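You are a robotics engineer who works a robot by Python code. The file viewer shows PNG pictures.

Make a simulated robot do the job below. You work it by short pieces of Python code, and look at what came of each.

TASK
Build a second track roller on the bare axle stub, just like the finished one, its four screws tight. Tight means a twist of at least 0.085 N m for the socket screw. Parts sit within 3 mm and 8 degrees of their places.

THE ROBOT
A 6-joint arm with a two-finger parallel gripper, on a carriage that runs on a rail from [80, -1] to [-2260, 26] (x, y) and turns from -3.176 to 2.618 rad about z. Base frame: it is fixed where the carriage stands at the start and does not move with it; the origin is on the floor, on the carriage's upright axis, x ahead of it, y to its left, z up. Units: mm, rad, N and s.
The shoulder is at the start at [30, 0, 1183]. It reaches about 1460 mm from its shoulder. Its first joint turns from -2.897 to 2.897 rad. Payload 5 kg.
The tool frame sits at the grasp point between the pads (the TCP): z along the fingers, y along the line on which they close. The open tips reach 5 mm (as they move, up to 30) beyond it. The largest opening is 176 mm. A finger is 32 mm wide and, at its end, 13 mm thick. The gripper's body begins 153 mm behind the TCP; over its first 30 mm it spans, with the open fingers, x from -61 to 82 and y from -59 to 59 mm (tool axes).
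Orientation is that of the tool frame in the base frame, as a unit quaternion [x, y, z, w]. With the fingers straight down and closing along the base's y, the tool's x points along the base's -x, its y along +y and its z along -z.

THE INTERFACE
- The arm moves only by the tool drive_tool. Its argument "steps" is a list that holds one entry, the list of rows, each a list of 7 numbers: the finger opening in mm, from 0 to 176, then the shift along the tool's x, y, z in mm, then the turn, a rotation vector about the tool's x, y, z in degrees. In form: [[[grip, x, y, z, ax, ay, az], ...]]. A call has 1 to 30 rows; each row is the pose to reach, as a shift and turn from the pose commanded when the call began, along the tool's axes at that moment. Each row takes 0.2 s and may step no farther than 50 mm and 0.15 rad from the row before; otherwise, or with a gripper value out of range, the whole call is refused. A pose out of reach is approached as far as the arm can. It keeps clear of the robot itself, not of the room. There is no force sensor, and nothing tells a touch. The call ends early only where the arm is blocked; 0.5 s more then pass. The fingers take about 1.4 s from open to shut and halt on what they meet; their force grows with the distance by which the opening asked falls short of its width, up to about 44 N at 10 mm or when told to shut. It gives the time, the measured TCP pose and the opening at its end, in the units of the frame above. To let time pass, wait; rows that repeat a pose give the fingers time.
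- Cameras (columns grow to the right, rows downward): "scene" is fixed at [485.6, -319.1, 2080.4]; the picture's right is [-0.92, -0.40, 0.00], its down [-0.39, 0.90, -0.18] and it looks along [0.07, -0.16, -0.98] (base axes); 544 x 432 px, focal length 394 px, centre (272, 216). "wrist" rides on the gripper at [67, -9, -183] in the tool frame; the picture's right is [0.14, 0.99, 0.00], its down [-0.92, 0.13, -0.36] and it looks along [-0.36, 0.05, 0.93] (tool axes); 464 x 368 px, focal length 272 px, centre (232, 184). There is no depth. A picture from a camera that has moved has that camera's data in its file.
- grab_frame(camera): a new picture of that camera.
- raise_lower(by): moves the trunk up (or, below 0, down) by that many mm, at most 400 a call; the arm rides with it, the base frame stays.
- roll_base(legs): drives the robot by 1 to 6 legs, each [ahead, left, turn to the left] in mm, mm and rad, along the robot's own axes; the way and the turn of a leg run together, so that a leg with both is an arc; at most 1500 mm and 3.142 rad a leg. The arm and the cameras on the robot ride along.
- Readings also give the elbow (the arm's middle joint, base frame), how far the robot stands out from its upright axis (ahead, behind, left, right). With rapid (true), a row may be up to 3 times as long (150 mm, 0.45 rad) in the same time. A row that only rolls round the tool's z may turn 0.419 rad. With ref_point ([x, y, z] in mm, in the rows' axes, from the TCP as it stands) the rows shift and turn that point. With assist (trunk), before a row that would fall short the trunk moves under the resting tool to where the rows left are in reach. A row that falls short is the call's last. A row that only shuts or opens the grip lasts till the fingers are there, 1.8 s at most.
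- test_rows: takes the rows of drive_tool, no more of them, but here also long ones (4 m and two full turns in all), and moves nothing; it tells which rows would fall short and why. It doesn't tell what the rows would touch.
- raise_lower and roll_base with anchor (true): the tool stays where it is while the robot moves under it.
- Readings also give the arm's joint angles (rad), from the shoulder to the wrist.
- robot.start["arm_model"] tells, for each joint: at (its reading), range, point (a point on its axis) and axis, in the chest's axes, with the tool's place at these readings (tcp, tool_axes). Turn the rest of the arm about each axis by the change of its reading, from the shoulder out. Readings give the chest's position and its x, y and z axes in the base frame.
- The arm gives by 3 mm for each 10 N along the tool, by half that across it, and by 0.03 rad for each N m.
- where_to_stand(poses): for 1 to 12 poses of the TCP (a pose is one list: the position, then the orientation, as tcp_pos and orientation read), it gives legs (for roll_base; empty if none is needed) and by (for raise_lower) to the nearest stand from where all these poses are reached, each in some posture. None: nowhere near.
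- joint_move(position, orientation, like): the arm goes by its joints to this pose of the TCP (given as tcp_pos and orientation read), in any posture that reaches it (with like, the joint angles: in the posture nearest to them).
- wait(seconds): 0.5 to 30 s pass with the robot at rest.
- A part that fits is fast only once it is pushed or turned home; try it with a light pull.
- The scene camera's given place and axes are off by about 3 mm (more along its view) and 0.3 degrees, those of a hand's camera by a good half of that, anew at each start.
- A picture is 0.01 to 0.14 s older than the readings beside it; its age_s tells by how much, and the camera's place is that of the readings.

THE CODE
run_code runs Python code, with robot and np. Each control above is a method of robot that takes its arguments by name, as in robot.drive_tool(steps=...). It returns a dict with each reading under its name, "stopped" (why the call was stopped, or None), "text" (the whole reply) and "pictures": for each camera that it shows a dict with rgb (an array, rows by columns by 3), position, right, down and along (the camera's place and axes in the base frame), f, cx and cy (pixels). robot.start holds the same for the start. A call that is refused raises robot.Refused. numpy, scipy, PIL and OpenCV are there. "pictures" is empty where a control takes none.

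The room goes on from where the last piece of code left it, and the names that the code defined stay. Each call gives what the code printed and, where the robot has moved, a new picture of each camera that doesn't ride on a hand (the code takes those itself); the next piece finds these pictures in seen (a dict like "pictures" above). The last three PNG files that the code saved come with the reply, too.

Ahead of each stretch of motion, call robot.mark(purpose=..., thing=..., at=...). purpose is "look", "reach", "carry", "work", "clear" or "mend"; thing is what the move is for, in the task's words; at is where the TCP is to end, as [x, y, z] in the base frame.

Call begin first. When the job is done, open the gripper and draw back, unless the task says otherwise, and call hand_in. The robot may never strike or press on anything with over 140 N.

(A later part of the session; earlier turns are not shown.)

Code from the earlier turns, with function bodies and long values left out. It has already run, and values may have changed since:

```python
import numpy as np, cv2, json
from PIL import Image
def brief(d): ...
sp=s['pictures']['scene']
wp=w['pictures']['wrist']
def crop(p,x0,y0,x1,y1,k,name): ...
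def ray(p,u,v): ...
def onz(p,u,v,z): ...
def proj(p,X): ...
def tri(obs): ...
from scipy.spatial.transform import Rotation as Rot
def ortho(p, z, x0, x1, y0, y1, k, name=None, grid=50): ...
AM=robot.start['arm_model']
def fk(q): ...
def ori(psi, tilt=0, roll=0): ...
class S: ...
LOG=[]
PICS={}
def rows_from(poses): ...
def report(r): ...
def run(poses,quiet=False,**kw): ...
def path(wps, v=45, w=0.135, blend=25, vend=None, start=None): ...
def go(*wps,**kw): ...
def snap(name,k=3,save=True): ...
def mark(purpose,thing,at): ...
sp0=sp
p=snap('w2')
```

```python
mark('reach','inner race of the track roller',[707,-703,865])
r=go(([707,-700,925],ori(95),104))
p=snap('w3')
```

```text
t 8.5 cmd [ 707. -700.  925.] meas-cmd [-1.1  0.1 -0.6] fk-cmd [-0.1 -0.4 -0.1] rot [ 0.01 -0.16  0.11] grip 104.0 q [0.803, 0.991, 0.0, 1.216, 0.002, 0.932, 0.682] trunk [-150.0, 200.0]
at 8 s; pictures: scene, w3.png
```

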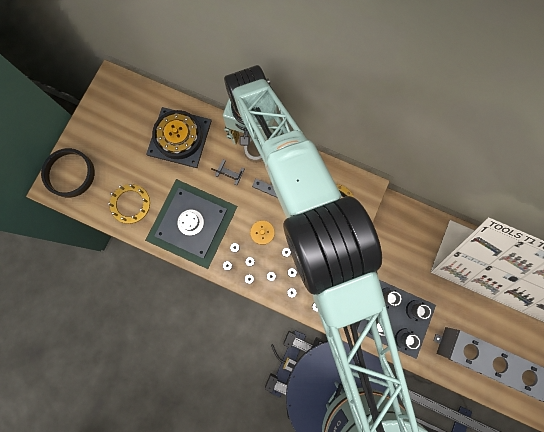

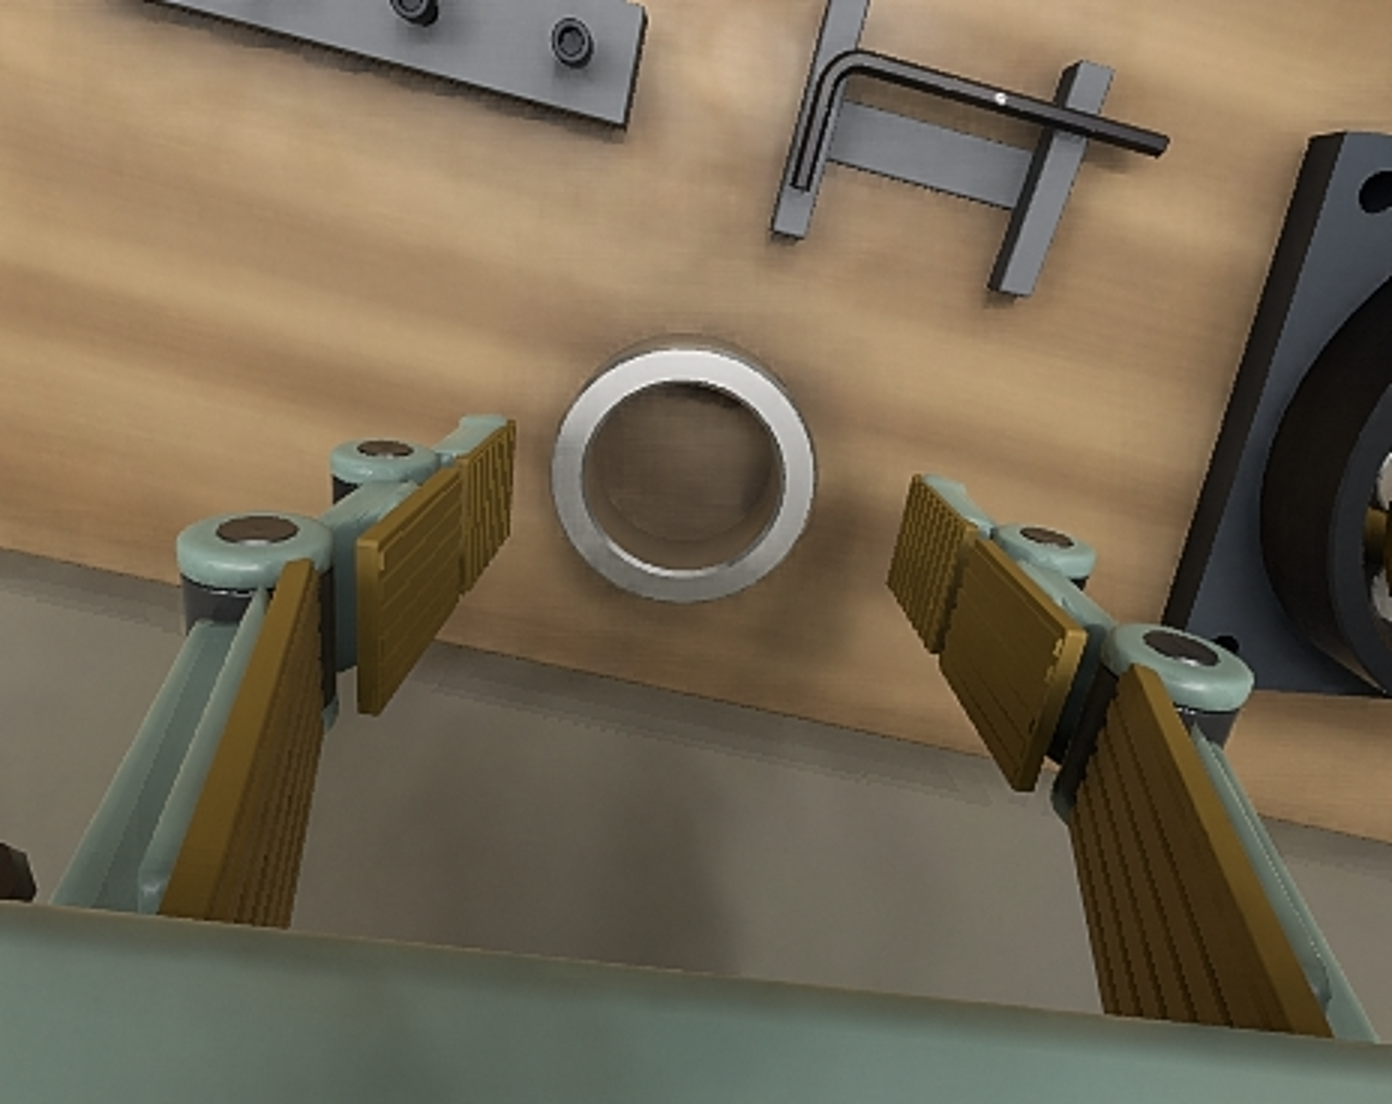

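```python
np.set_printoptions(suppress=True,linewidth=160)
for n,p in PICS.items():
    Rm=Rot.from_quat(p['read']['orientation']).as_matrix();t=np.array(p['read']['tcp_pos'])
    C=np.stack([p['right'],p['down'],p['along']],1)
    print(n,'in read',(Rm.T@(p['position']-t)).round(1),Rot.from_matrix(Rm.T@C).as_rotvec(degrees=True).round(2),'in cmd',(p['cmd'][1].T@(p['position']-p['cmd'][0])).round(1),Rot.from_matrix(p['cmd'][1].T@C).as_rotvec(degrees=True).round(2))
def grid_crop(p,x0,y0,x1,y1,k,name,gamma=1.0,step=10):
    a=p['rgb'] if isinstance(p,dict) else p
    a=(255*(a/255.)**gamma).astype(np.uint8)
    im=np.array(Image.fromarray(a).crop((x0,y0,x1,y1)).resize(((x1-x0)*k,(y1-y0)*k),Image.BICUBIC))
    for x in range(-(-x0//step)*step,x1,step):
        c=(x-x0)*k;cv2.line(im,(c,0),(c,8),(255,0,0),1);cv2.putText(im,str(x),(c-12,20),0,0.4,(255,0,0),1)
    for y in range(-(-y0//step)*step,y1,step):
        c=(y-y0)*k;cv2.line(im,(0,c),(8,c),(255,0,0),1);cv2.putText(im,str(y),(10,c+4),0,0.4,(255,0,0),1)
    if name: Image.fromarray(im).save(name)
    return im
grid_crop(PICS['w3'],100,125,380,275,5,'a.png',0.7)
grid_crop(PICS['w3'],245,0,405,110,9,'b.png',0.7)
grid_crop(PICS['w3'],120,0,230,50,12,'c.png',0.6)
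```

```text
w0 in read [  67.4   -9.5 -185.5] [-17.36 -15.24  81.12] in cmd [  68.1   -9.1 -185.2] [-17.47 -15.14  81.02]
w1 in read [  65.3   -9.4 -184.9] [-17.5  -15.14  80.88] in cmd [  67.    -8.2 -183.3] [-17.41 -15.38  80.75]
w2 in read [  67.4   -8.6 -184.9] [-17.48 -15.25  81.09] in cmd [  66.    -7.9 -184.6] [-17.31 -15.04  81.09]
w3 in read [  68.2   -9.4 -185.5] [-17.43 -15.31  81.33] in cmd [  68.4  -11.2 -184.9] [-17.58 -15.18  81.26]
at 8 s; pictures: a.png, b.png, c.png
```

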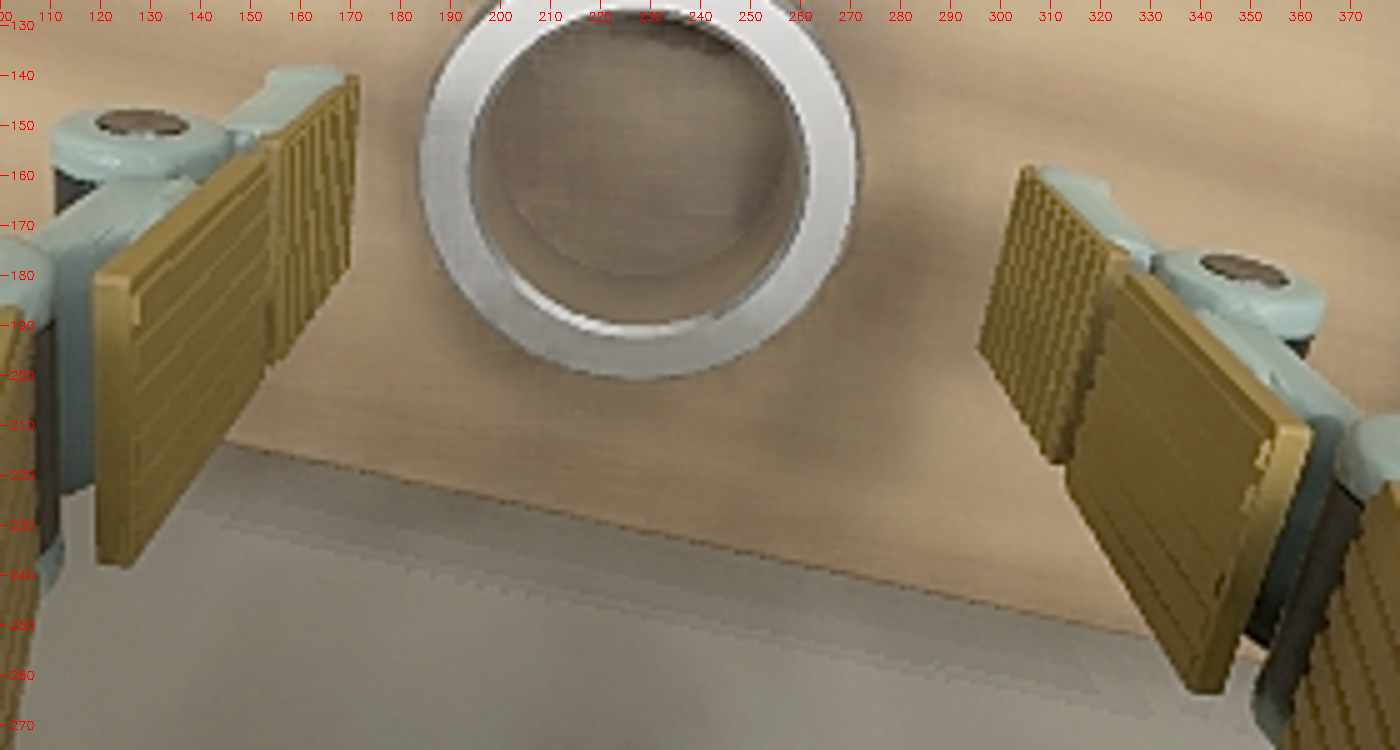

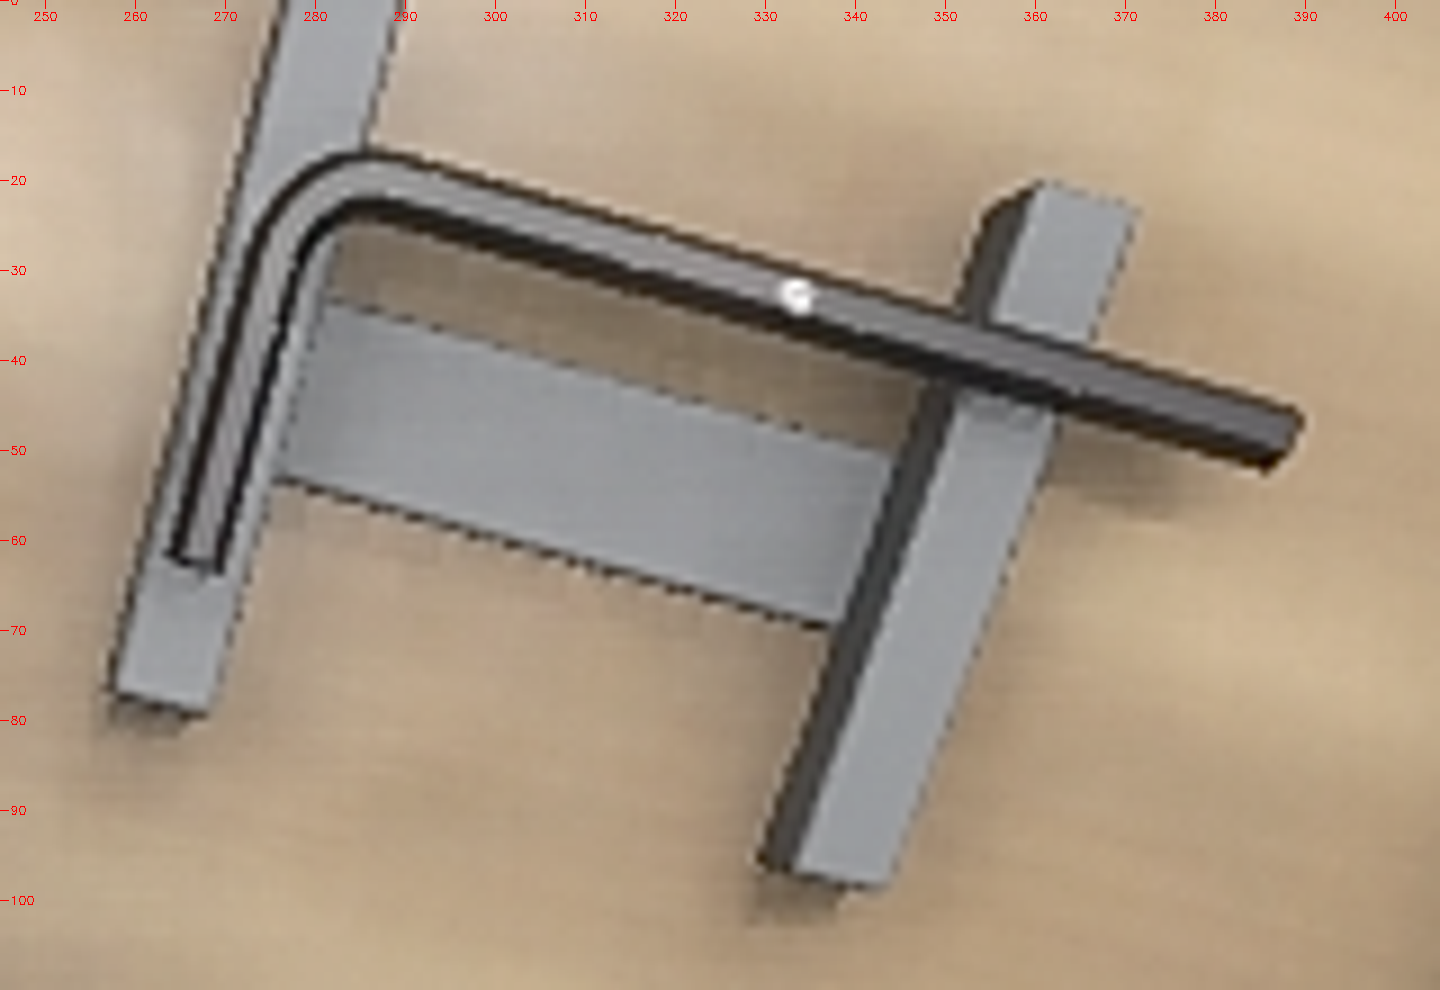

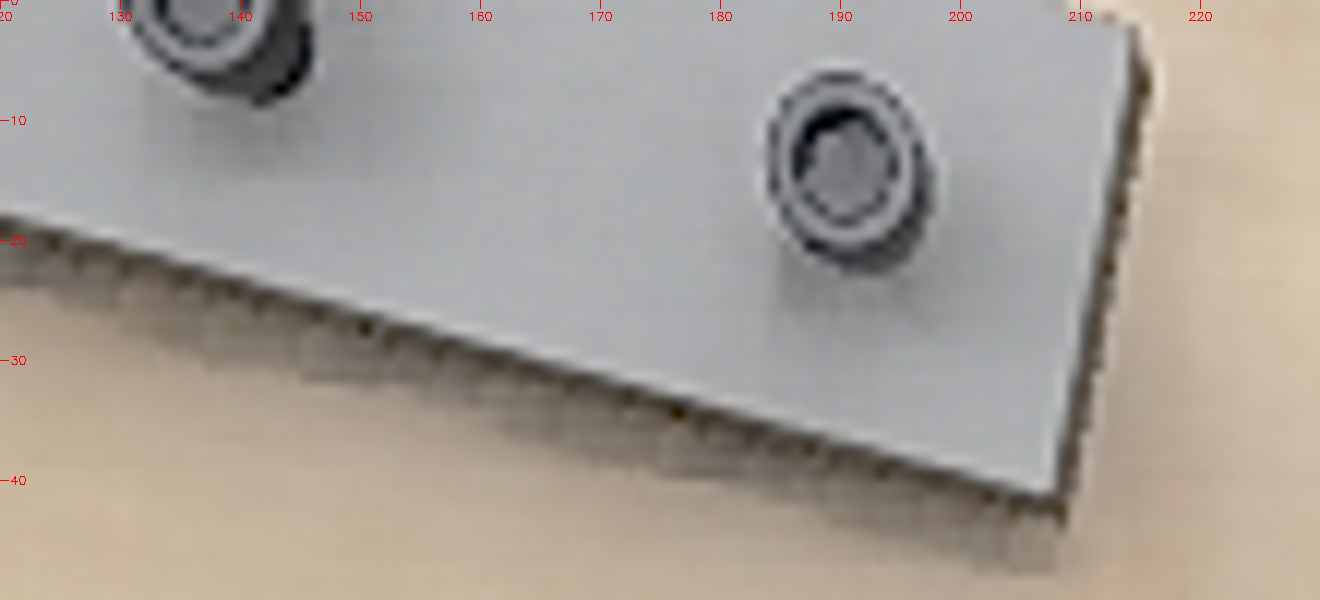

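```python
HE_t=np.array([67.2,-9.2,-185.0]);HE_R=Rot.from_rotvec([-17.44,-15.21,81.07],degrees=True).as_matrix()
def toolcam(p=None):
    d=dict(position=HE_t,right=HE_R[:,0],down=HE_R[:,1],along=HE_R[:,2],f=272.2,cx=232.,cy=184.)
    if p is not None: d['rgb']=p['rgb']
    return d
def onplane(p,u,v,n,c):
    o,d=ray(p,u,v);n=np.array(n,float);return o+d*(c-o@n)/(d@n)
tc=toolcam()
for g,L,Rr in [(176,[(345,418),(346,545),(257,613),(243,462)],[(1078,520),(1042,634),(1128,722),(1180,577)]),
               (150.3,[(414,418),(412,549)],[(1013,498),(979,611)]),(130.4,[(459,418),(457,535)],[(968,488),(938,597)]),
               (104,[(515.4,420),(510.6,535),(466,593),(468,459),(380,544),(378,714)],[(912.6,475),(887,583),(931,652),(966,528),(1063,632),(1015,790)])]:
    print(g,[onplane(tc,u/3,v/3,[0,1,0],-g/2).round(1) for u,v in L]);print('   ',[onplane(tc,u/3,v/3,[0,1,0],g/2).round(1) for u,v in Rr])
```

```text
176 [array([ 14.4, -88. ,  11.7]), array([-18.7, -88. ,  10.9]), array([-16.3, -88. , -34.3]), array([ 16.1, -88. , -36. ])]
    [array([17.8, 88. , -3.9]), array([-12. ,  88. ,  -4.4]), array([-10.2,  88. , -46.2]), array([ 20.9,  88. , -45.2])]
150.3 [array([ 13.6, -75.2,  23.5]), array([-22.8, -75.2,  23.4])]
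    [array([18.8, 75.2,  4.5]), array([-12. ,  75.2,   5.1])]
130.4 [array([ 13.8, -65.2,  29.4]), array([-20.3, -65.2,  31.5])]
    [array([18.8, 65.2,  8.5]), array([-11.2,  65.2,   8.8])]
104 [array([ 13.2, -52. ,  37.8]), array([-22. , -52. ,  40.9]), array([-18. , -52. ,  -9.6]), array([ 15.5, -52. , -12.6]), array([ 15.7, -52. , -65.5]), array([-14.8, -52. , -66.5])]
    [array([19.3, 52. , 12. ]), array([-10.1,  52. ,  11.5]), array([ -8.3,  52. , -29.9]), array([ 20.3,  52. , -30.4]), array([ 20.5,  52. , -76.8]), array([ -6.9,  52. , -78.2])]
at 8 s; pictures: none, as the robot has not moved
```

```python
from scipy.optimize import least_squares
from scipy.ndimage import map_coordinates, gaussian_filter
NOM_t=HE_t.copy();NOM_R=HE_R.copy()
V={};PRI={}   # values, priors (mean, sigma)
def par(n,v,s=1e3):
    V[n]=np.atleast_1d(np.array(v,float)).copy();PRI[n]=(V[n].copy(),np.broadcast_to(np.array(s,float),V[n].shape).copy())
par('he',[0,0,0,0,0,0],[2,2,2,.2,.2,.2]);V['he'][1]=-3
par('sc',[0]*6,[3,3,5,.3,.3,.3])
PICS['s0']=dict(sp0)
def prior_pose(p):
    if 'pp' not in p:
        R1=Rot.from_quat(p['read']['orientation']).as_matrix();t1=np.array(p['read']['tcp_pos'])
        C=np.stack([p['right'],p['down'],p['along']],1);R2=Rot.from_matrix(C@NOM_R.T).as_matrix();t2=p['position']-R2@NOM_t
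        R=Rot.from_matrix([R1,R2,p['cmd'][1]]).mean().as_matrix()
        p['pp']=((t1+t2+p['cmd'][0])/3,R)
    return p['pp']
def rv(v): return cv2.Rodrigues(np.radians(np.array(v,float)))[0]
def toolpose(n):
    t,R=prior_pose(PICS[n])
    if 'd_'+n not in V: par('d_'+n,[0]*6,[.5,.5,.5,.1,.1,.1])
    d=V['d_'+n];return t+d[:3],rv(d[3:])@R
def cam(n,tool=False):
    p=PICS[n]
    if 'cmd' not in p:
        C=rv(V['sc'][3:])@Rot.from_matrix(np.stack([p['right'],p['down'],p['along']],1)).as_matrix();o=p['position']+V['sc'][:3]
    else:
        o=NOM_t+V['he'][:3];C=rv(V['he'][3:])@NOM_R
        if not tool:
            t,R=toolpose(n);o=t+R@o;C=R@C
    return dict(position=o,right=C[:,0],down=C[:,1],along=C[:,2],f=p['f'],cx=p['cx'],cy=p['cy'],rgb=p['rgb'])
def circ(c,r,a,R=None):
    a=np.radians(np.asarray(a,float));P=np.stack([r*np.cos(a),r*np.sin(a),0*a],-1)
    return np.array(c)+(P if R is None else P@R.T)
def seg(A,B,t): t=np.asarray(t,float)[:,None];return np.array(A)*(1-t)+np.array(B)*t
def find_edges(rgb,uv,nrm,search=2.5,pol=0,ch=None,thr=6):
    img=rgb.astype(float)
    s=np.arange(-search-1,search+1.001,0.125);tan=np.stack([-nrm[:,1],nrm[:,0]],1)
    prof=0
    for o in (-0.7,0,0.7):
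        Q=uv[:,None,:]+nrm[:,None,:]*s[None,:,None]+tan[:,None,:]*o-0.5
        prof=prof+np.stack([map_coordinates(img[...,c],[Q[...,1],Q[...,0]],order=1,mode='nearest') for c in range(3)],-1)/3
    from scipy.ndimage import gaussian_filter1d
    g=gaussian_filter1d(prof,3.5,axis=1,order=1)*8
    if ch is not None: m=g@np.array(ch,float);m=m*pol if pol else np.abs(m)
    elif pol: m=g.mean(-1)*pol
    else: m=np.linalg.norm(g,axis=-1)/1.73
    mm=m.copy();mm[:,:8]=-1e9;mm[:,-8:]=-1e9
    i=mm.argmax(1);k=np.arange(len(i));a,b,c=m[k,i-1],m[k,i],m[k,i+1]
    off=s[i]+0.125*np.clip(0.5*(a-c)/(a-2*b+c-1e-9),-.5,.5)
    H,W=rgb.shape[:2]
    ok=(b>thr)&(b>=a)&(b>=c)&(uv[:,0]>2)&(uv[:,0]<W-2)&(uv[:,1]>2)&(uv[:,1]<H-2)
    return uv+nrm*off[:,None],ok
class Edge:
    # fn(t)->3D points; normal points to the left of travel in the picture's (u,v) as (dv,-du)
    def __init__(s,pic,fn,t,pol=0,ch=None,tool=False,sig=.4,thr=6): s.pic=pic;s.fn=fn;s.t=np.array(t,float);s.pol=pol;s.ch=ch;s.tool=tool;s.sig=sig;s.thr=thr;s.obs=None
    def measure(s,search=2.5):
        c=cam(s.pic,s.tool);uv=proj(c,s.fn(s.t));d=proj(c,s.fn(s.t+1e-3))-uv;d/=np.linalg.norm(d,axis=1)[:,None]
        s.n=np.stack([d[:,1],-d[:,0]],1);s.obs,s.ok=find_edges(c['rgb'],uv,s.n,search,s.pol,s.ch,s.thr)
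    def res(s,c): return (((proj(c,s.fn(s.t))-s.obs)*s.n).sum(1)/s.sig)[s.ok]
class Pt:
    def __init__(s,pic,fn,uv,tool=False,sig=.4): s.pic=pic;s.fn=fn;s.obs=np.array(uv,float).reshape(-1,2);s.tool=tool;s.sig=sig
    def measure(s,search=0): pass
    def res(s,c): return ((proj(c,s.fn()).reshape(-1,2)-s.obs)/s.sig).ravel()
def solve(obs,free,searches=(2.5,1.5),verbose=True,poses=False):
    for o in obs: cam(o.pic)
    free=list(free)
    if poses: free+=sorted({'d_'+o.pic for o in obs if 'd_'+o.pic in V and not o.tool}-set(free))
    idx=np.cumsum([0]+[len(V[k]) for k in free])
    def f(x):
        for i,k in enumerate(free): V[k]=x[idx[i]:idx[i+1]].copy()
        cs={};out=[]
        for o in obs:
            key=(o.pic,o.tool)
            if key not in cs: cs[key]=cam(*key)
            e=o.res(cs[key]);out.append(np.sign(e)*np.sqrt(2*np.log1p(e*e/2)))
        return np.concatenate(out+[(V[k]-PRI[k][0])/PRI[k][1] for k in free])
    def jac(x):
        f0=f(x);J=np.empty((len(f0),len(x)))
        for i in range(len(x)):
            y=x.copy();y[i]+=1e-4;J[:,i]=(f(y)-f0)/1e-4
        return J
    for se in searches:
        if se:
            for o in obs:o.measure(se)
        r=least_squares(f,np.concatenate([V[k] for k in free]),jac=jac,max_nfev=25,x_scale='jac',ftol=1e-5);f(r.x)
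    sd=np.sqrt(np.diag(np.linalg.pinv(r.jac.T@r.jac)))
    if verbose:
        for i,k in enumerate(free):
            if verbose>1 or not k.startswith('d_'): print(k,V[k].round(2),'+-',sd[idx[i]:idx[i+1]].round(2))
        e=np.concatenate([o.res(cam(o.pic,o.tool))*o.sig for o in obs]);print('n',len(e),'med|px|',np.median(np.abs(e)).round(3),'rms',np.sqrt((e**2).mean()).round(3))
    return r
def show(pic,obs,box=(0,0,464,368),k=3,name='a.png',gamma=.75,extra=(),toolextra=()):
    x0,y0,x1,y1=box;im=grid_crop(PICS[pic],x0,y0,x1,y1,k,None,gamma,step=10 if k>4 else 20)
    def dot(uv,col,r=1):
        for u,v in np.array(uv).reshape(-1,2): cv2.circle(im,(int(round((u-x0)*k-.5)),int(round((v-y0)*k-.5))),r,col,-1)
    for o in obs:
        if o.pic!=pic: continue
        c=cam(pic,o.tool)
        if isinstance(o,Edge):
            dot(proj(c,o.fn(o.t)),(255,0,0))
            if o.obs is not None: dot(o.obs[o.ok],(0,255,0))
        else: dot(proj(c,o.fn()),(255,0,0),2);dot(o.obs,(0,255,0),1)
    for P in extra: dot(proj(cam(pic),P),(0,160,255))
    for P in toolextra: dot(proj(cam(pic,True),P),(255,0,255))
    if name: Image.fromarray(im).save(name)
    return im
print('rest corner',tri([(cam('w2'),805/3,129/3),(cam('w3'),245+207/9,714/9)]))
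print('dot',tri([(cam('w2'),932/3,284/3),(cam('w3'),245+796/9,296/9)]))
print('screw',tri([(cam('w1'),677/3,555/3),(cam('w3'),120+843/12,160/12)]))
print('race',tri([(cam('w1'),416/3,662/3),(cam('w3'),684/3,476/3)]))
grid_crop(PICS['w1'],185,50,265,300,6,'a.png',0.7)
grid_crop(PICS['w1'],265,195,425,340,8,'b.png',0.8)
grid_crop(PICS['w2'],250,20,464,200,6,'c.png',0.7)
```

```text
rest corner (array([ 718.57477795, -627.64655927,  857.27797128]), [array([-0.08,  0.12]), array([-0.09, -0.1 ])])
dot (array([ 758.35277635, -583.50541563,  867.13076359]), [array([-0.08,  0.11]), array([-0.11, -0.11])])
screw (array([ 647.67864149, -597.22077848,  875.10590952]), [array([0.28, 0.1 ]), array([-0.2 ,  0.48])])
race (array([ 699.32094141, -700.31920529,  876.62374207]), [array([0.77, 0.03]), array([-0.36,  0.95])])
at 8 s; pictures: a.png, b.png, c.png
```

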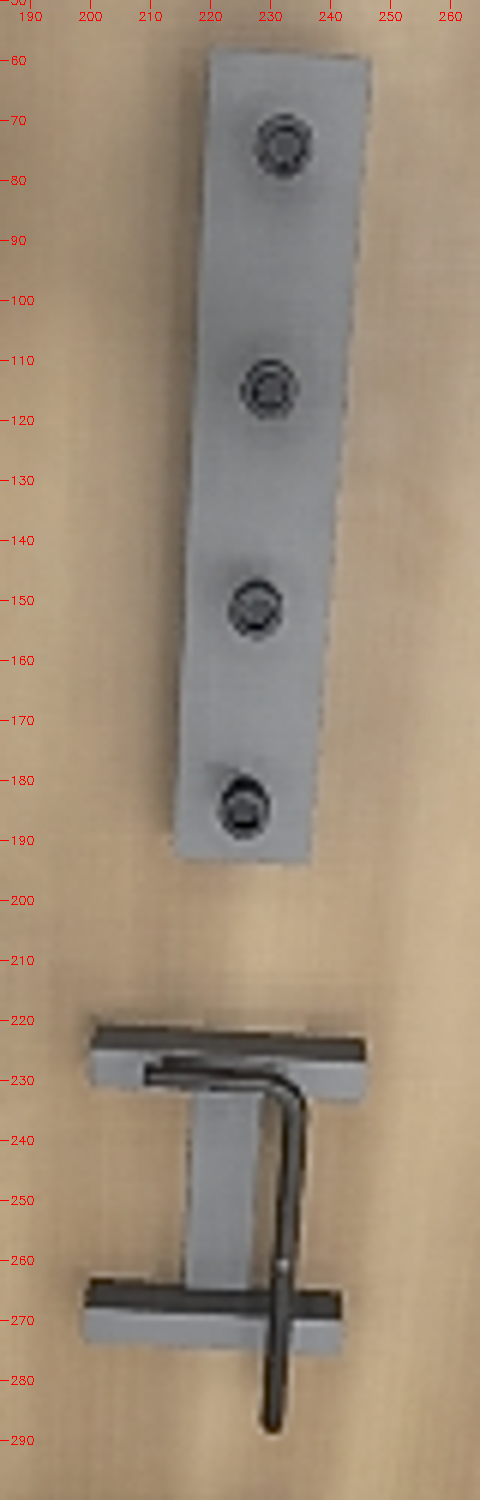

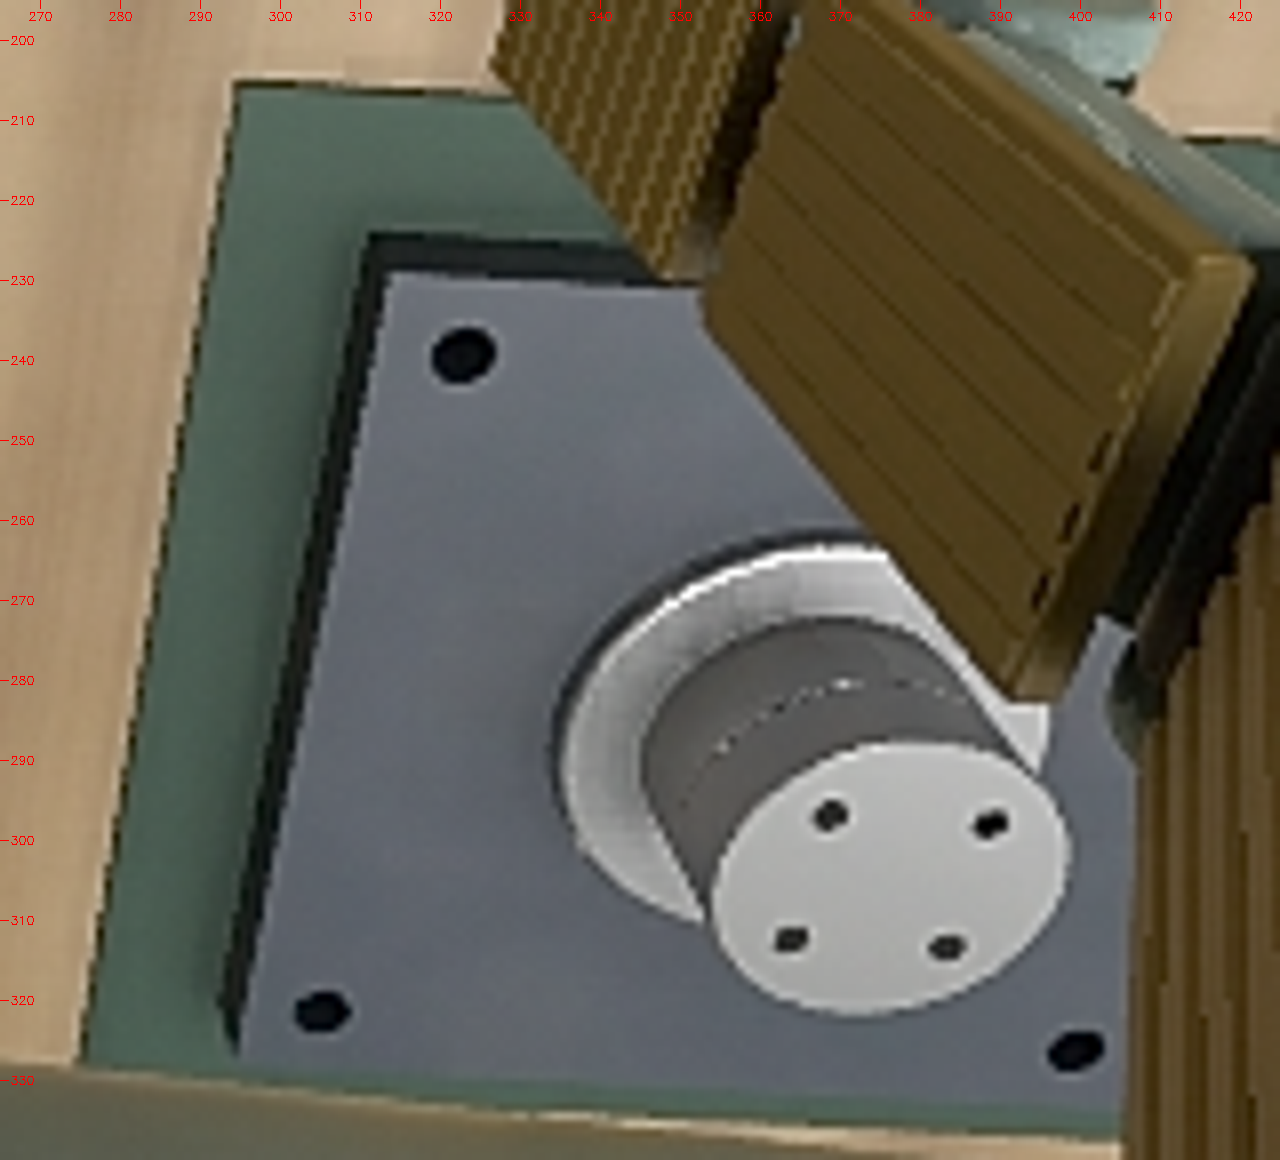

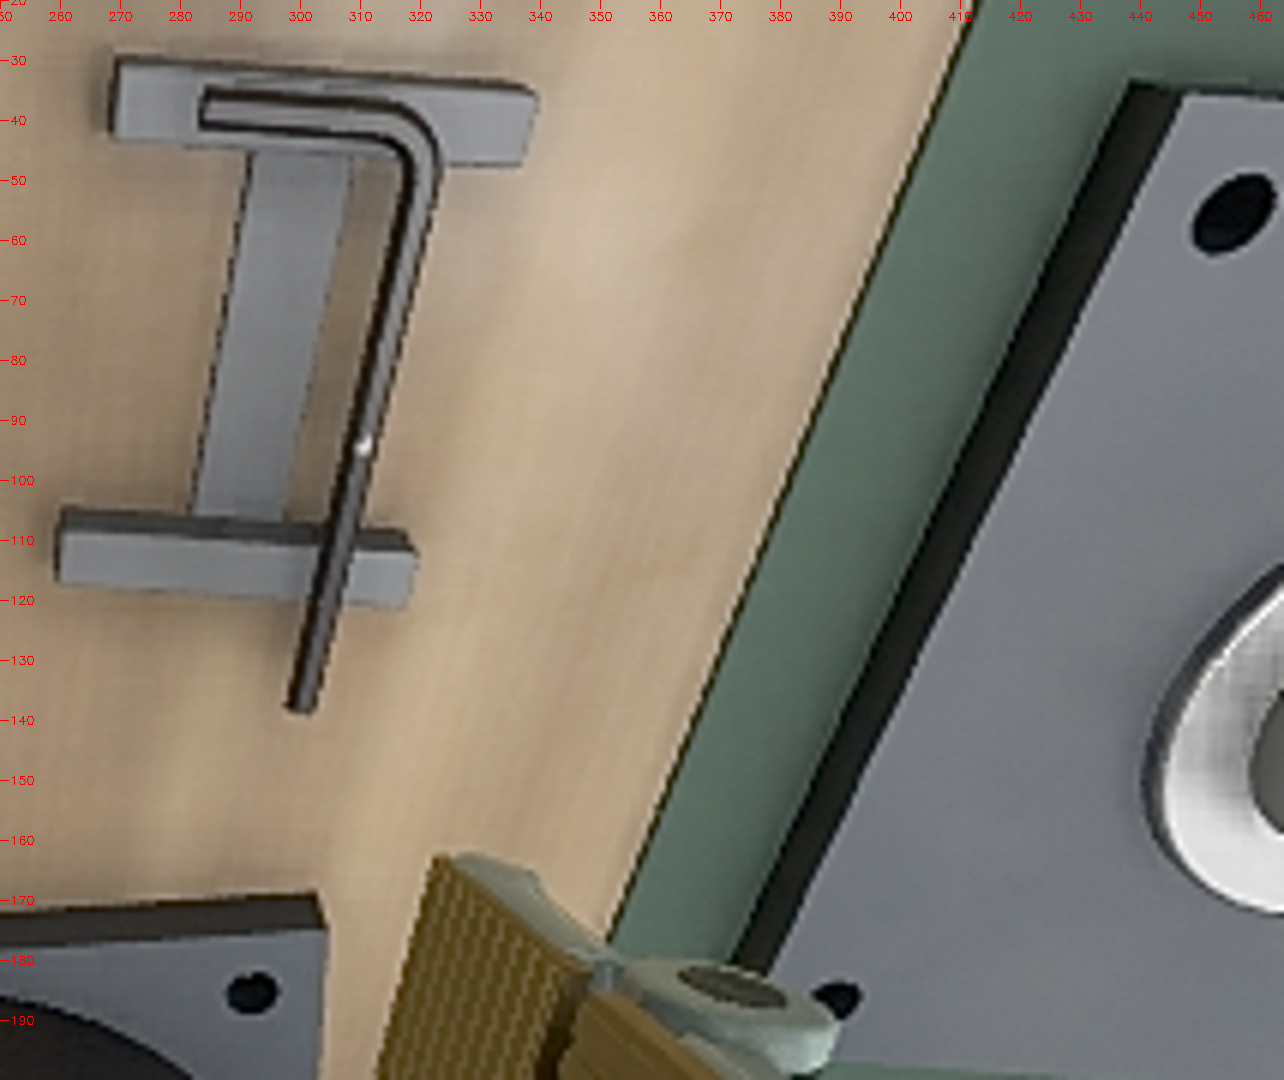

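```python
def Rz(a): a=np.radians(a);return np.array([[np.cos(a),-np.sin(a),0],[np.sin(a),np.cos(a),0],[0,0,1]])
def blob(pic,u,v,r=5,sign=-1):
    g=PICS[pic]['rgb'].astype(float).mean(2)*sign
    for _ in range(3):
        Y,X=np.mgrid[int(v-r-2):int(v+r+3),int(u-r-2):int(u+r+3)];Y=np.clip(Y,0,g.shape[0]-1);X=np.clip(X,0,g.shape[1]-1)
        d=np.hypot(X+.5-u,Y+.5-v);a=g[Y,X];bg=np.median(a[(d>r)&(d<r+1.5)]);pk=np.percentile(a[d<r*.6],80)
        w=np.clip(((a-bg)/(pk-bg)-.2)/.6,0,1)*(d<=r);u,v=(w*(X+.5)).sum()/w.sum(),(w*(Y+.5)).sum()/w.sum()
    return u,v
OB=[]
par('rest',[749,-598,857,0]);par('restd',[35,5,30])
def restpt(sx,sw,sy): return lambda: V['rest'][:3]+Rz(V['rest'][3])@np.array([sx*V['restd'][0]+sw*V['restd'][1],sy*V['restd'][2],0])
for key,d in {(-1,-1,-1):{'w2':(270,30.7),'w3':(257.6,76.7),'w1':(200,224.8)},(-1,1,-1):{'w2':(268.7,43),'w3':(268,79.2),'w1':(200,231)},(-1,1,1):{'w2':(337,47.8),'w1':(245.8,234)},
  (1,-1,-1):{'w2':(260,107.7),'w3':(333.3,96.7),'w1':(199,267.5)},(1,1,-1):{'w2':(259.5,116.7),'w3':(343.8,99),'w1':(198.8,273.5)},(1,1,1):{'w2':(317.5,121),'w3':(371.5,23),'w1':(241.3,275.5)},(1,-1,1):{'w2':(319.7,111.7),'w3':(360.7,20),'w1':(242,269.7)}}.items():
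    for n,uv in d.items(): OB.append(Pt(n,restpt(*key),uv,sig=.5))
# plate + stub
par('base',[794,-400,0]);par('plate',[857,85,71]);par('stub',[900,28,17,45]);par('tab',[843]);par('sh',[862,42])
def B(x,y,z): return np.array([V['base'][0],V['base'][1],z])+Rz(V['base'][2])@np.array([x,y,0])
def bolt(sx,sy): return lambda: B(sx*V['plate'][2],sy*V['plate'][2],V['plate'][0])
def hole(i): return lambda: circ(B(0,0,V['stub'][0]),V['stub'][2],V['base'][2]+45+90*i)
for n,s_,uv,r in [('w1',(-1,-1),(323,239.3),6),('w1',(1,-1),(305.3,321.5),5),('w1',(1,1),(399.5,326.3),5),('w2',(-1,-1),(455.5,55.7),8.5),
   ('s0',(1,-1),(30+1053/7,135+408/7),3),('s0',(-1,-1),(30+1335/7,135+534/7),3),('s0',(-1,1),(30+1199/7,135+821/7),3),('s0',(1,1),(30+912/7,135+690/7),3)]:
    OB.append(Pt(n,bolt(*s_),blob(n,*uv,r) if n!='w2' else uv,sig=.25))
for i,uv in [(2,(368.8,296.8)),(1,(388.8,298)),(3,(363.8,312.4)),(0,(383.4,313.4))]: OB.append(Pt('w1',hole(i),blob('w1',*uv,3.5),sig=.25))
OB.append(Pt('w1',lambda:B(-V['plate'][1],-V['plate'][1],V['plate'][0]),(313.4,229),sig=.5));OB.append(Pt('w2',lambda:B(-V['plate'][1],-V['plate'][1],V['plate'][0]),(447.5,35.5),sig=.5))
OB.append(Pt('w1',lambda:B(V['plate'][1],-V['plate'][1],V['plate'][0]),(294.7,327.3),sig=.5))
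# finished one
par('fin',[950,-640,-10,857])
def F(x,y,z): return np.array([V['fin'][0],V['fin'][1],z])+Rz(V['fin'][2])@np.array([x,y,0])
def fbolt(sx,sy): return lambda: F(sx*V['plate'][2],sy*V['plate'][2],V['fin'][3])
for n,s_,uv,r in [('w1',(-1,1),(690/3,962/3),4.5),('w2',(-1,1),(292,185.5),5.5),('w2',(-1,-1),(530/3,577/3),6),('s0',(-1,1),(135+58.3,95+66.7),2.5),('s0',(-1,-1),(135+70.4,95+27),2.5),('s0',(1,1),(135+16.3,95+56.2),2.5),('s0',(1,-1),(135+29.4,95+16.7),2.5)]:
    OB.append(Pt(n,fbolt(*s_),blob(n,*uv,r) if n!='s0' else uv,sig=.3))
OB.append(Pt('w2',lambda:F(-V['plate'][1],V['plate'][1],V['fin'][3]),(304.7,174.3),sig=.5));OB.append(Pt('w3',lambda:F(-V['plate'][1],V['plate'][1],V['fin'][3]),(1344/3,132/3),sig=.6))
OB.append(Pt('w2',lambda:F(-V['plate'][1],-V['plate'][1],V['fin'][3]),(130+232/7,150+240/7),sig=.5))
# screws in strip
par('scr',[647.5,-597,875,0,40])
def scr(i): return lambda: V['scr'][:3]+Rz(V['scr'][3])@np.array([-i*V['scr'][4],0,0])
for n,i,uv in [('w1',0,(225.6,185.1)),('w1',1,(227.6,151.7)),('w1',2,(229.9,114.9)),('w1',3,(232.2,74.4)),('w3',0,(190.1,13.2))]: OB.append(Pt(n,scr(i),uv,sig=.4))
# pads
par('padw',[15.7],1)
for n,g,L,Rr in [('w0',176,[(345,418),(346,545)],[(1078,520),(1042,634)]),('w1',150.3,[(414,418),(412,549)],[(1013,498),(979,611)]),('w2',130.4,[(459,418),(457,535)],[(968,488),(938,597)]),('w3',104,[(515.4,420),(510.6,535)],[(912.6,475),(887,583)])]:
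    par('tip_'+n,[5 if g==176 else 20],1 if g==176 else 100)
    for sy,Q in((-1,L),(1,Rr)):
        for sx,uv in zip((1,-1),Q): OB.append(Pt(n,(lambda n=n,sx=sx,sy=sy,g=g:np.array([sx*V['padw'][0],sy*g/2,V['tip_'+n][0]])),np.array(uv)/3,tool=True,sig=1.0))
FREE=['he','sc','rest','restd','base','plate','stub','fin','scr','padw']+['tip_w%d'%i for i in range(4)]
solve(OB,FREE,searches=(0,),poses=True,verbose=2)
par('race',[699.3,-700.3,877,38,28.5])
RE=[Edge('w3',lambda a:circ(V['race'][:3],V['race'][3],a),np.arange(0,360,8)),Edge('w1',lambda a:circ(V['race'][:3],V['race'][3],a),np.arange(-70,200,10)),Edge('w2',lambda a:circ(V['race'][:3],V['race'][3],a),np.arange(-100,100,8))]
solve(RE,['race'],searches=(4,2,1.5))
a=show('w3',OB+RE,(100,0,464,220),4,'a.png');b=show('w1',OB+RE,(90,50,464,340),4,'b.png');c=show('w2',OB+RE,(100,0,464,220),4,'c.png')
```

```text
he [-1.29 -2.95  1.52  0.11  0.15 -0.  ] +- [0.48 0.56 0.99 0.13 0.11 0.1 ]
sc [-0.7   0.13 -1.77  0.13  0.3  -0.09] +- [2.66 2.69 3.95 0.13 0.13 0.15]
rest [ 747.89 -599.19  860.66   -0.74] +- [0.66 0.43 1.83 0.2 ]
restd [33.79  4.71 29.66] +- [0.22 0.13 0.19]
base [ 790.42 -399.99   -0.63] +- [0.93 0.96 0.15]
plate [865.53  84.67  70.43] +- [1.7  0.41 0.29]
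stub [900.21  28.    17.94  45.  ] +- [   1.61 1000.      0.19 1000.  ]
fin [ 949.24 -640.57    8.86  862.2 ] +- [1.49 0.65 0.22 1.83]
scr [ 647.55 -597.82  874.57   -0.53   39.64] +- [0.47 0.46 1.71 0.27 0.2 ]
padw [15.77] +- [0.21]
tip_w0 [4.46] +- [0.88]
tip_w1 [14.07] +- [1.34]
tip_w2 [19.54] +- [1.4]
tip_w3 [24.89] +- [1.52]
d_w1 [-0.04  0.16 -0.1  -0.01  0.03  0.  ] +- [0.44 0.4  0.46 0.09 0.09 0.08]
d_w2 [-0.11 -0.12  0.13 -0.    0.01 -0.01] +- [0.4  0.4  0.43 0.09 0.1  0.08]
d_w3 [ 0.17 -0.04 -0.01  0.01 -0.02  0.03] +- [0.42 0.38 0.47 0.1  0.1  0.09]
n 132 med|px| 0.126 rms 0.406
race [ 699.37 -700.51  880.82   37.84   28.5 ] +- [   0.08    0.13    0.4     0.09 1000.  ]
n 89 med|px| 0.218 rms 0.445
at 8 s; pictures: a.png, b.png, c.png
```

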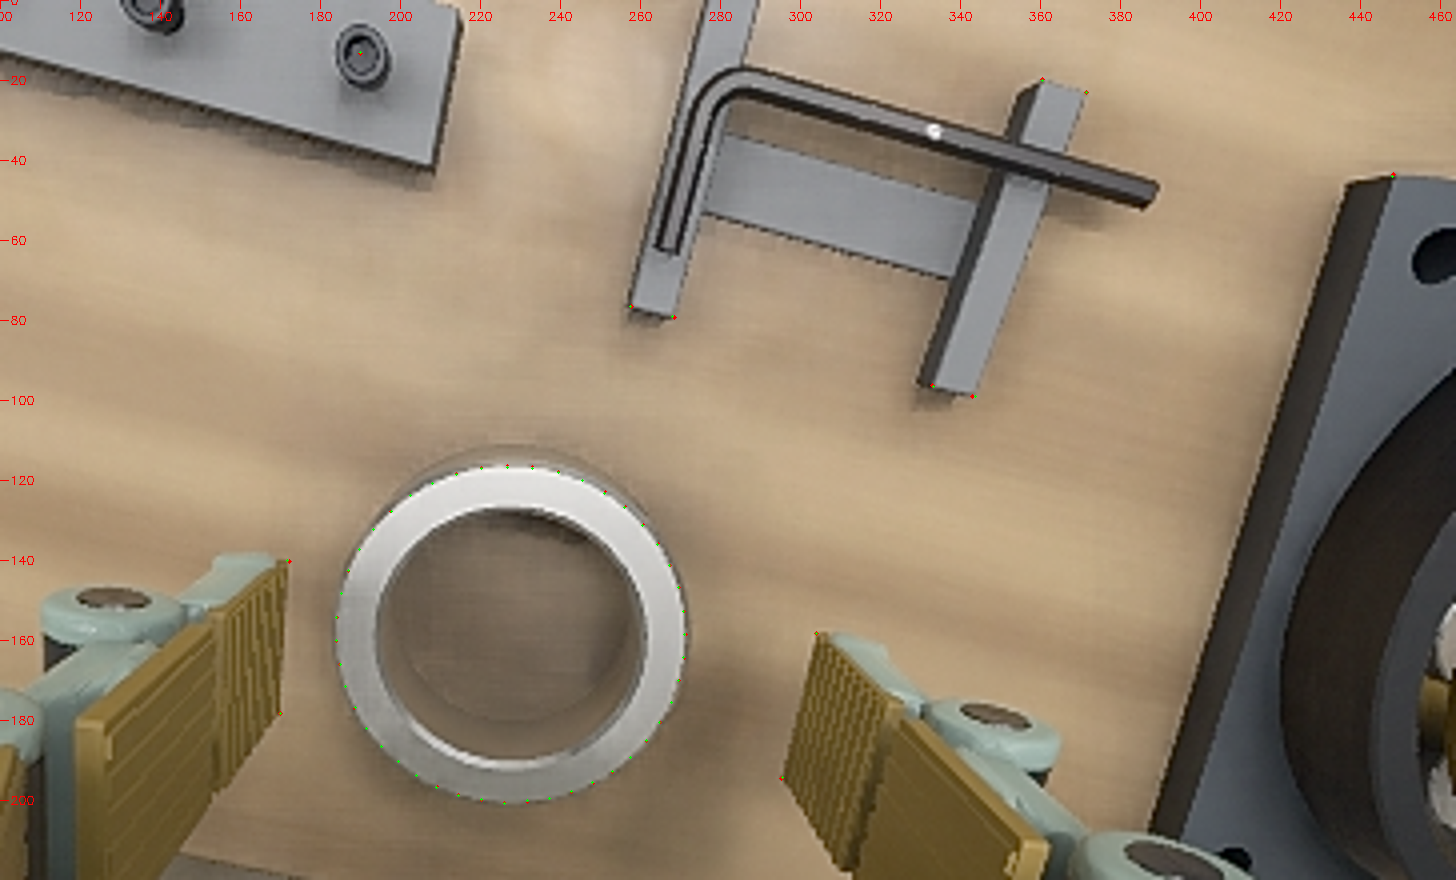

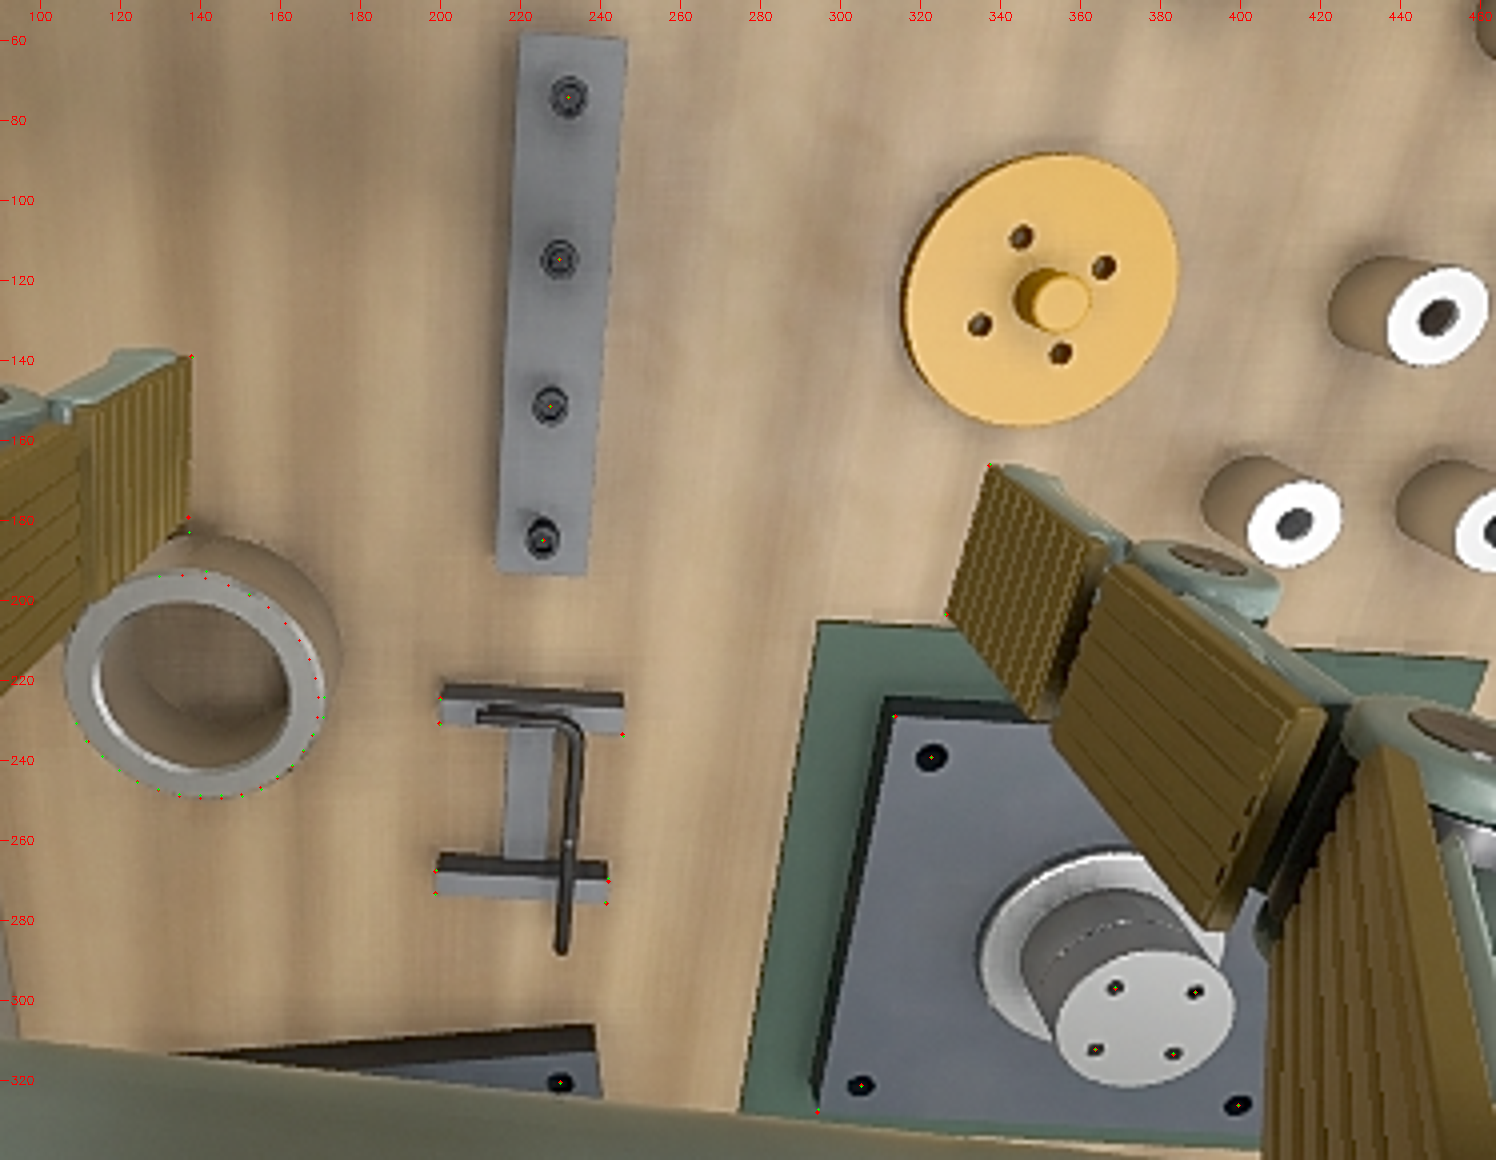

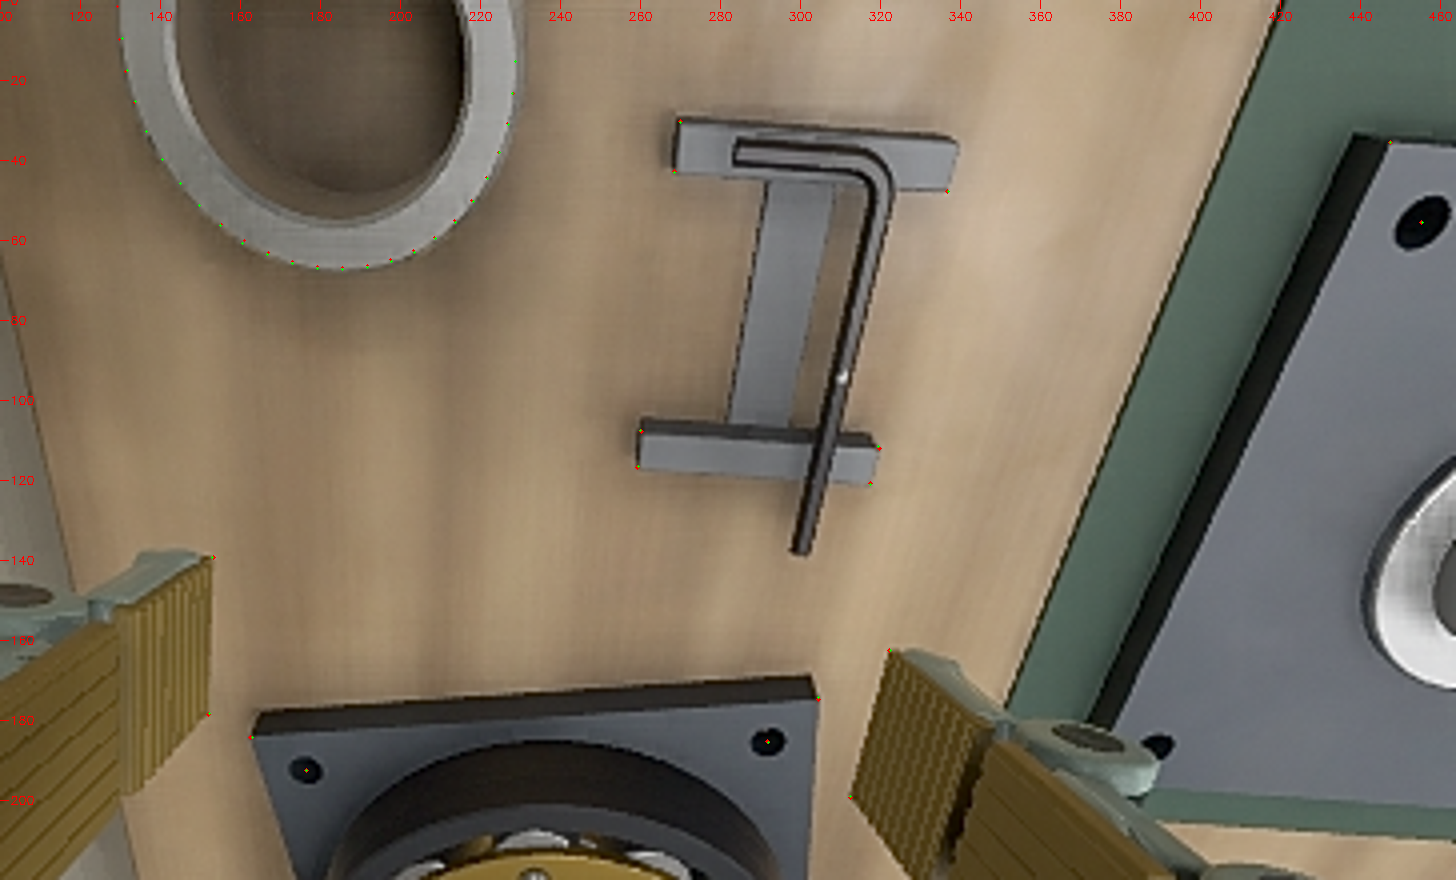

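```python
par('tab',[850]);par('tabm',[853])
OB+= [Pt('w2',lambda:F(-V['plate'][1],V['plate'][1],V['tab'][0]),(302.7,168.8),sig=.5),Pt('w2',lambda:F(-V['plate'][1],-V['plate'][1],V['tab'][0]),(130+243/7,150+192/7),sig=.5),Pt('w3',lambda:F(-V['plate'][1],V['plate'][1],V['tab'][0]),(436.8,46.3),sig=.5),
      Pt('w2',lambda:B(-V['plate'][1],-V['plate'][1],V['tabm'][0]),(438.5,33.2),sig=.5),Pt('w1',lambda:B(-V['plate'][1],-V['plate'][1],V['tabm'][0]),(311.2,224),sig=.5)]
par('sh',[869,42])
E=[Edge('w1',lambda a:circ(B(0,0,V['sh'][0]),V['sh'][1],a),np.arange(180,340,8)),Edge('w2',lambda a:circ(B(0,0,V['sh'][0]),V['sh'][1],a),np.arange(230,310,6)),
   Edge('w1',lambda a:circ(B(0,0,V['stub'][0]),V['stub'][1],a),np.arange(0,360,10)),Edge('w1',lambda a:circ(B(0,0,V['sh'][0]),V['stub'][1],a),np.arange(170,290,10))]
solve(OB+E+RE,FREE+['tab','tabm','sh','race'],searches=(2,1.5),poses=True)
c2=cam('w2')
def fz(u,v):
    o,d=ray(c2,u,v);n=d[:2]/np.linalg.norm(d[:2]);s=((V['fin'][:2]-o[:2])@n)/np.linalg.norm(d[:2]);return (o+d*s).round(1)
print('knob top',fz(130+757/7,150+803/7),'cap',fz(130+757/7,150+722/7),'ring',fz(130+757/7,150+680/7))
par('f_tyre',[897,78,67]);par('f_ring',[902,63,42]);par('f_cap',[906,38]);par('f_tb',[866])
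E2=[Edge('w2',lambda a:circ(F(0,0,V['f_tyre'][0]),V['f_tyre'][1],a),np.arange(-90,60,6)),Edge('w2',lambda a:circ(F(0,0,V['f_tyre'][0]),V['f_tyre'][1],a),np.arange(140,210,6),thr=2),
    Edge('w2',lambda a:circ(F(0,0,V['f_ring'][0]),V['f_ring'][1],a),np.arange(0,360,6),ch=[.5,.5,-1],pol=0),Edge('w2',lambda a:circ(F(0,0,V['f_cap'][0]),V['f_cap'][1],a),np.arange(0,360,8),ch=[1,0,-.5])]
solve(E2,['f_tyre','f_ring','f_cap'],searches=(3,2,1.5))
show('w2',E2,(165,170,315,295),9,'a.png',gamma=.55,extra=[circ(F(0,0,866),V['f_tyre'][1],np.arange(120,240,6))]);show('w1',E,(320,250,410,330),12,'b.png')
```

```text
he [-1.22 -2.74  1.21  0.16  0.15 -0.01] +- [0.42 0.51 0.98 0.11 0.1  0.1 ]
sc [-0.82  0.24 -1.55  0.12  0.31 -0.13] +- [2.65 2.69 3.89 0.13 0.13 0.15]
rest [ 747.61 -599.17  861.16   -0.73] +- [0.63 0.42 1.72 0.2 ]
restd [33.8   4.67 29.63] +- [0.21 0.13 0.18]
base [ 789.91 -400.2    -0.6 ] +- [0.89 0.92 0.14]
plate [866.07  84.54  70.34] +- [1.64 0.38 0.28]
stub [900.57  27.54  17.91  45.  ] +- [   1.55    0.14    0.19 1000.  ]
fin [ 948.38 -640.93    8.76  863.07] +- [1.39 0.63 0.2  1.73]
scr [ 647.63 -597.74  874.63   -0.47   39.67] +- [0.47 0.46 1.7  0.27 0.2 ]
padw [15.78] +- [0.21]
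tip_w0 [4.31] +- [0.87]
tip_w1 [13.86] +- [1.33]
tip_w2 [19.35] +- [1.4]
tip_w3 [24.74] +- [1.52]
tab [849.73] +- [1.85]
tabm [852.96] +- [1.79]
sh [870.52  40.93] +- [1.63 0.22]
race [ 699.42 -700.41  881.01   37.74   28.5 ] +- [   0.45    0.47    1.62    0.19 1000.  ]
n 310 med|px| 0.124 rms 0.335
knob top [ 948.4 -640.3  920.3] cap [ 948.4 -640.6  903. ] ring [ 948.4 -640.8  893.5]
f_tyre [894.27  77.54  67.  ] +- [   0.13    0.12 1000.  ]
f_ring [897.92  62.39  42.  ] +- [   0.11    0.09 1000.  ]
f_cap [905.96  37.74] +- [0.12 0.09]
n 142 med|px| 0.09 rms 0.217
at 8 s; pictures: a.png, b.png
```

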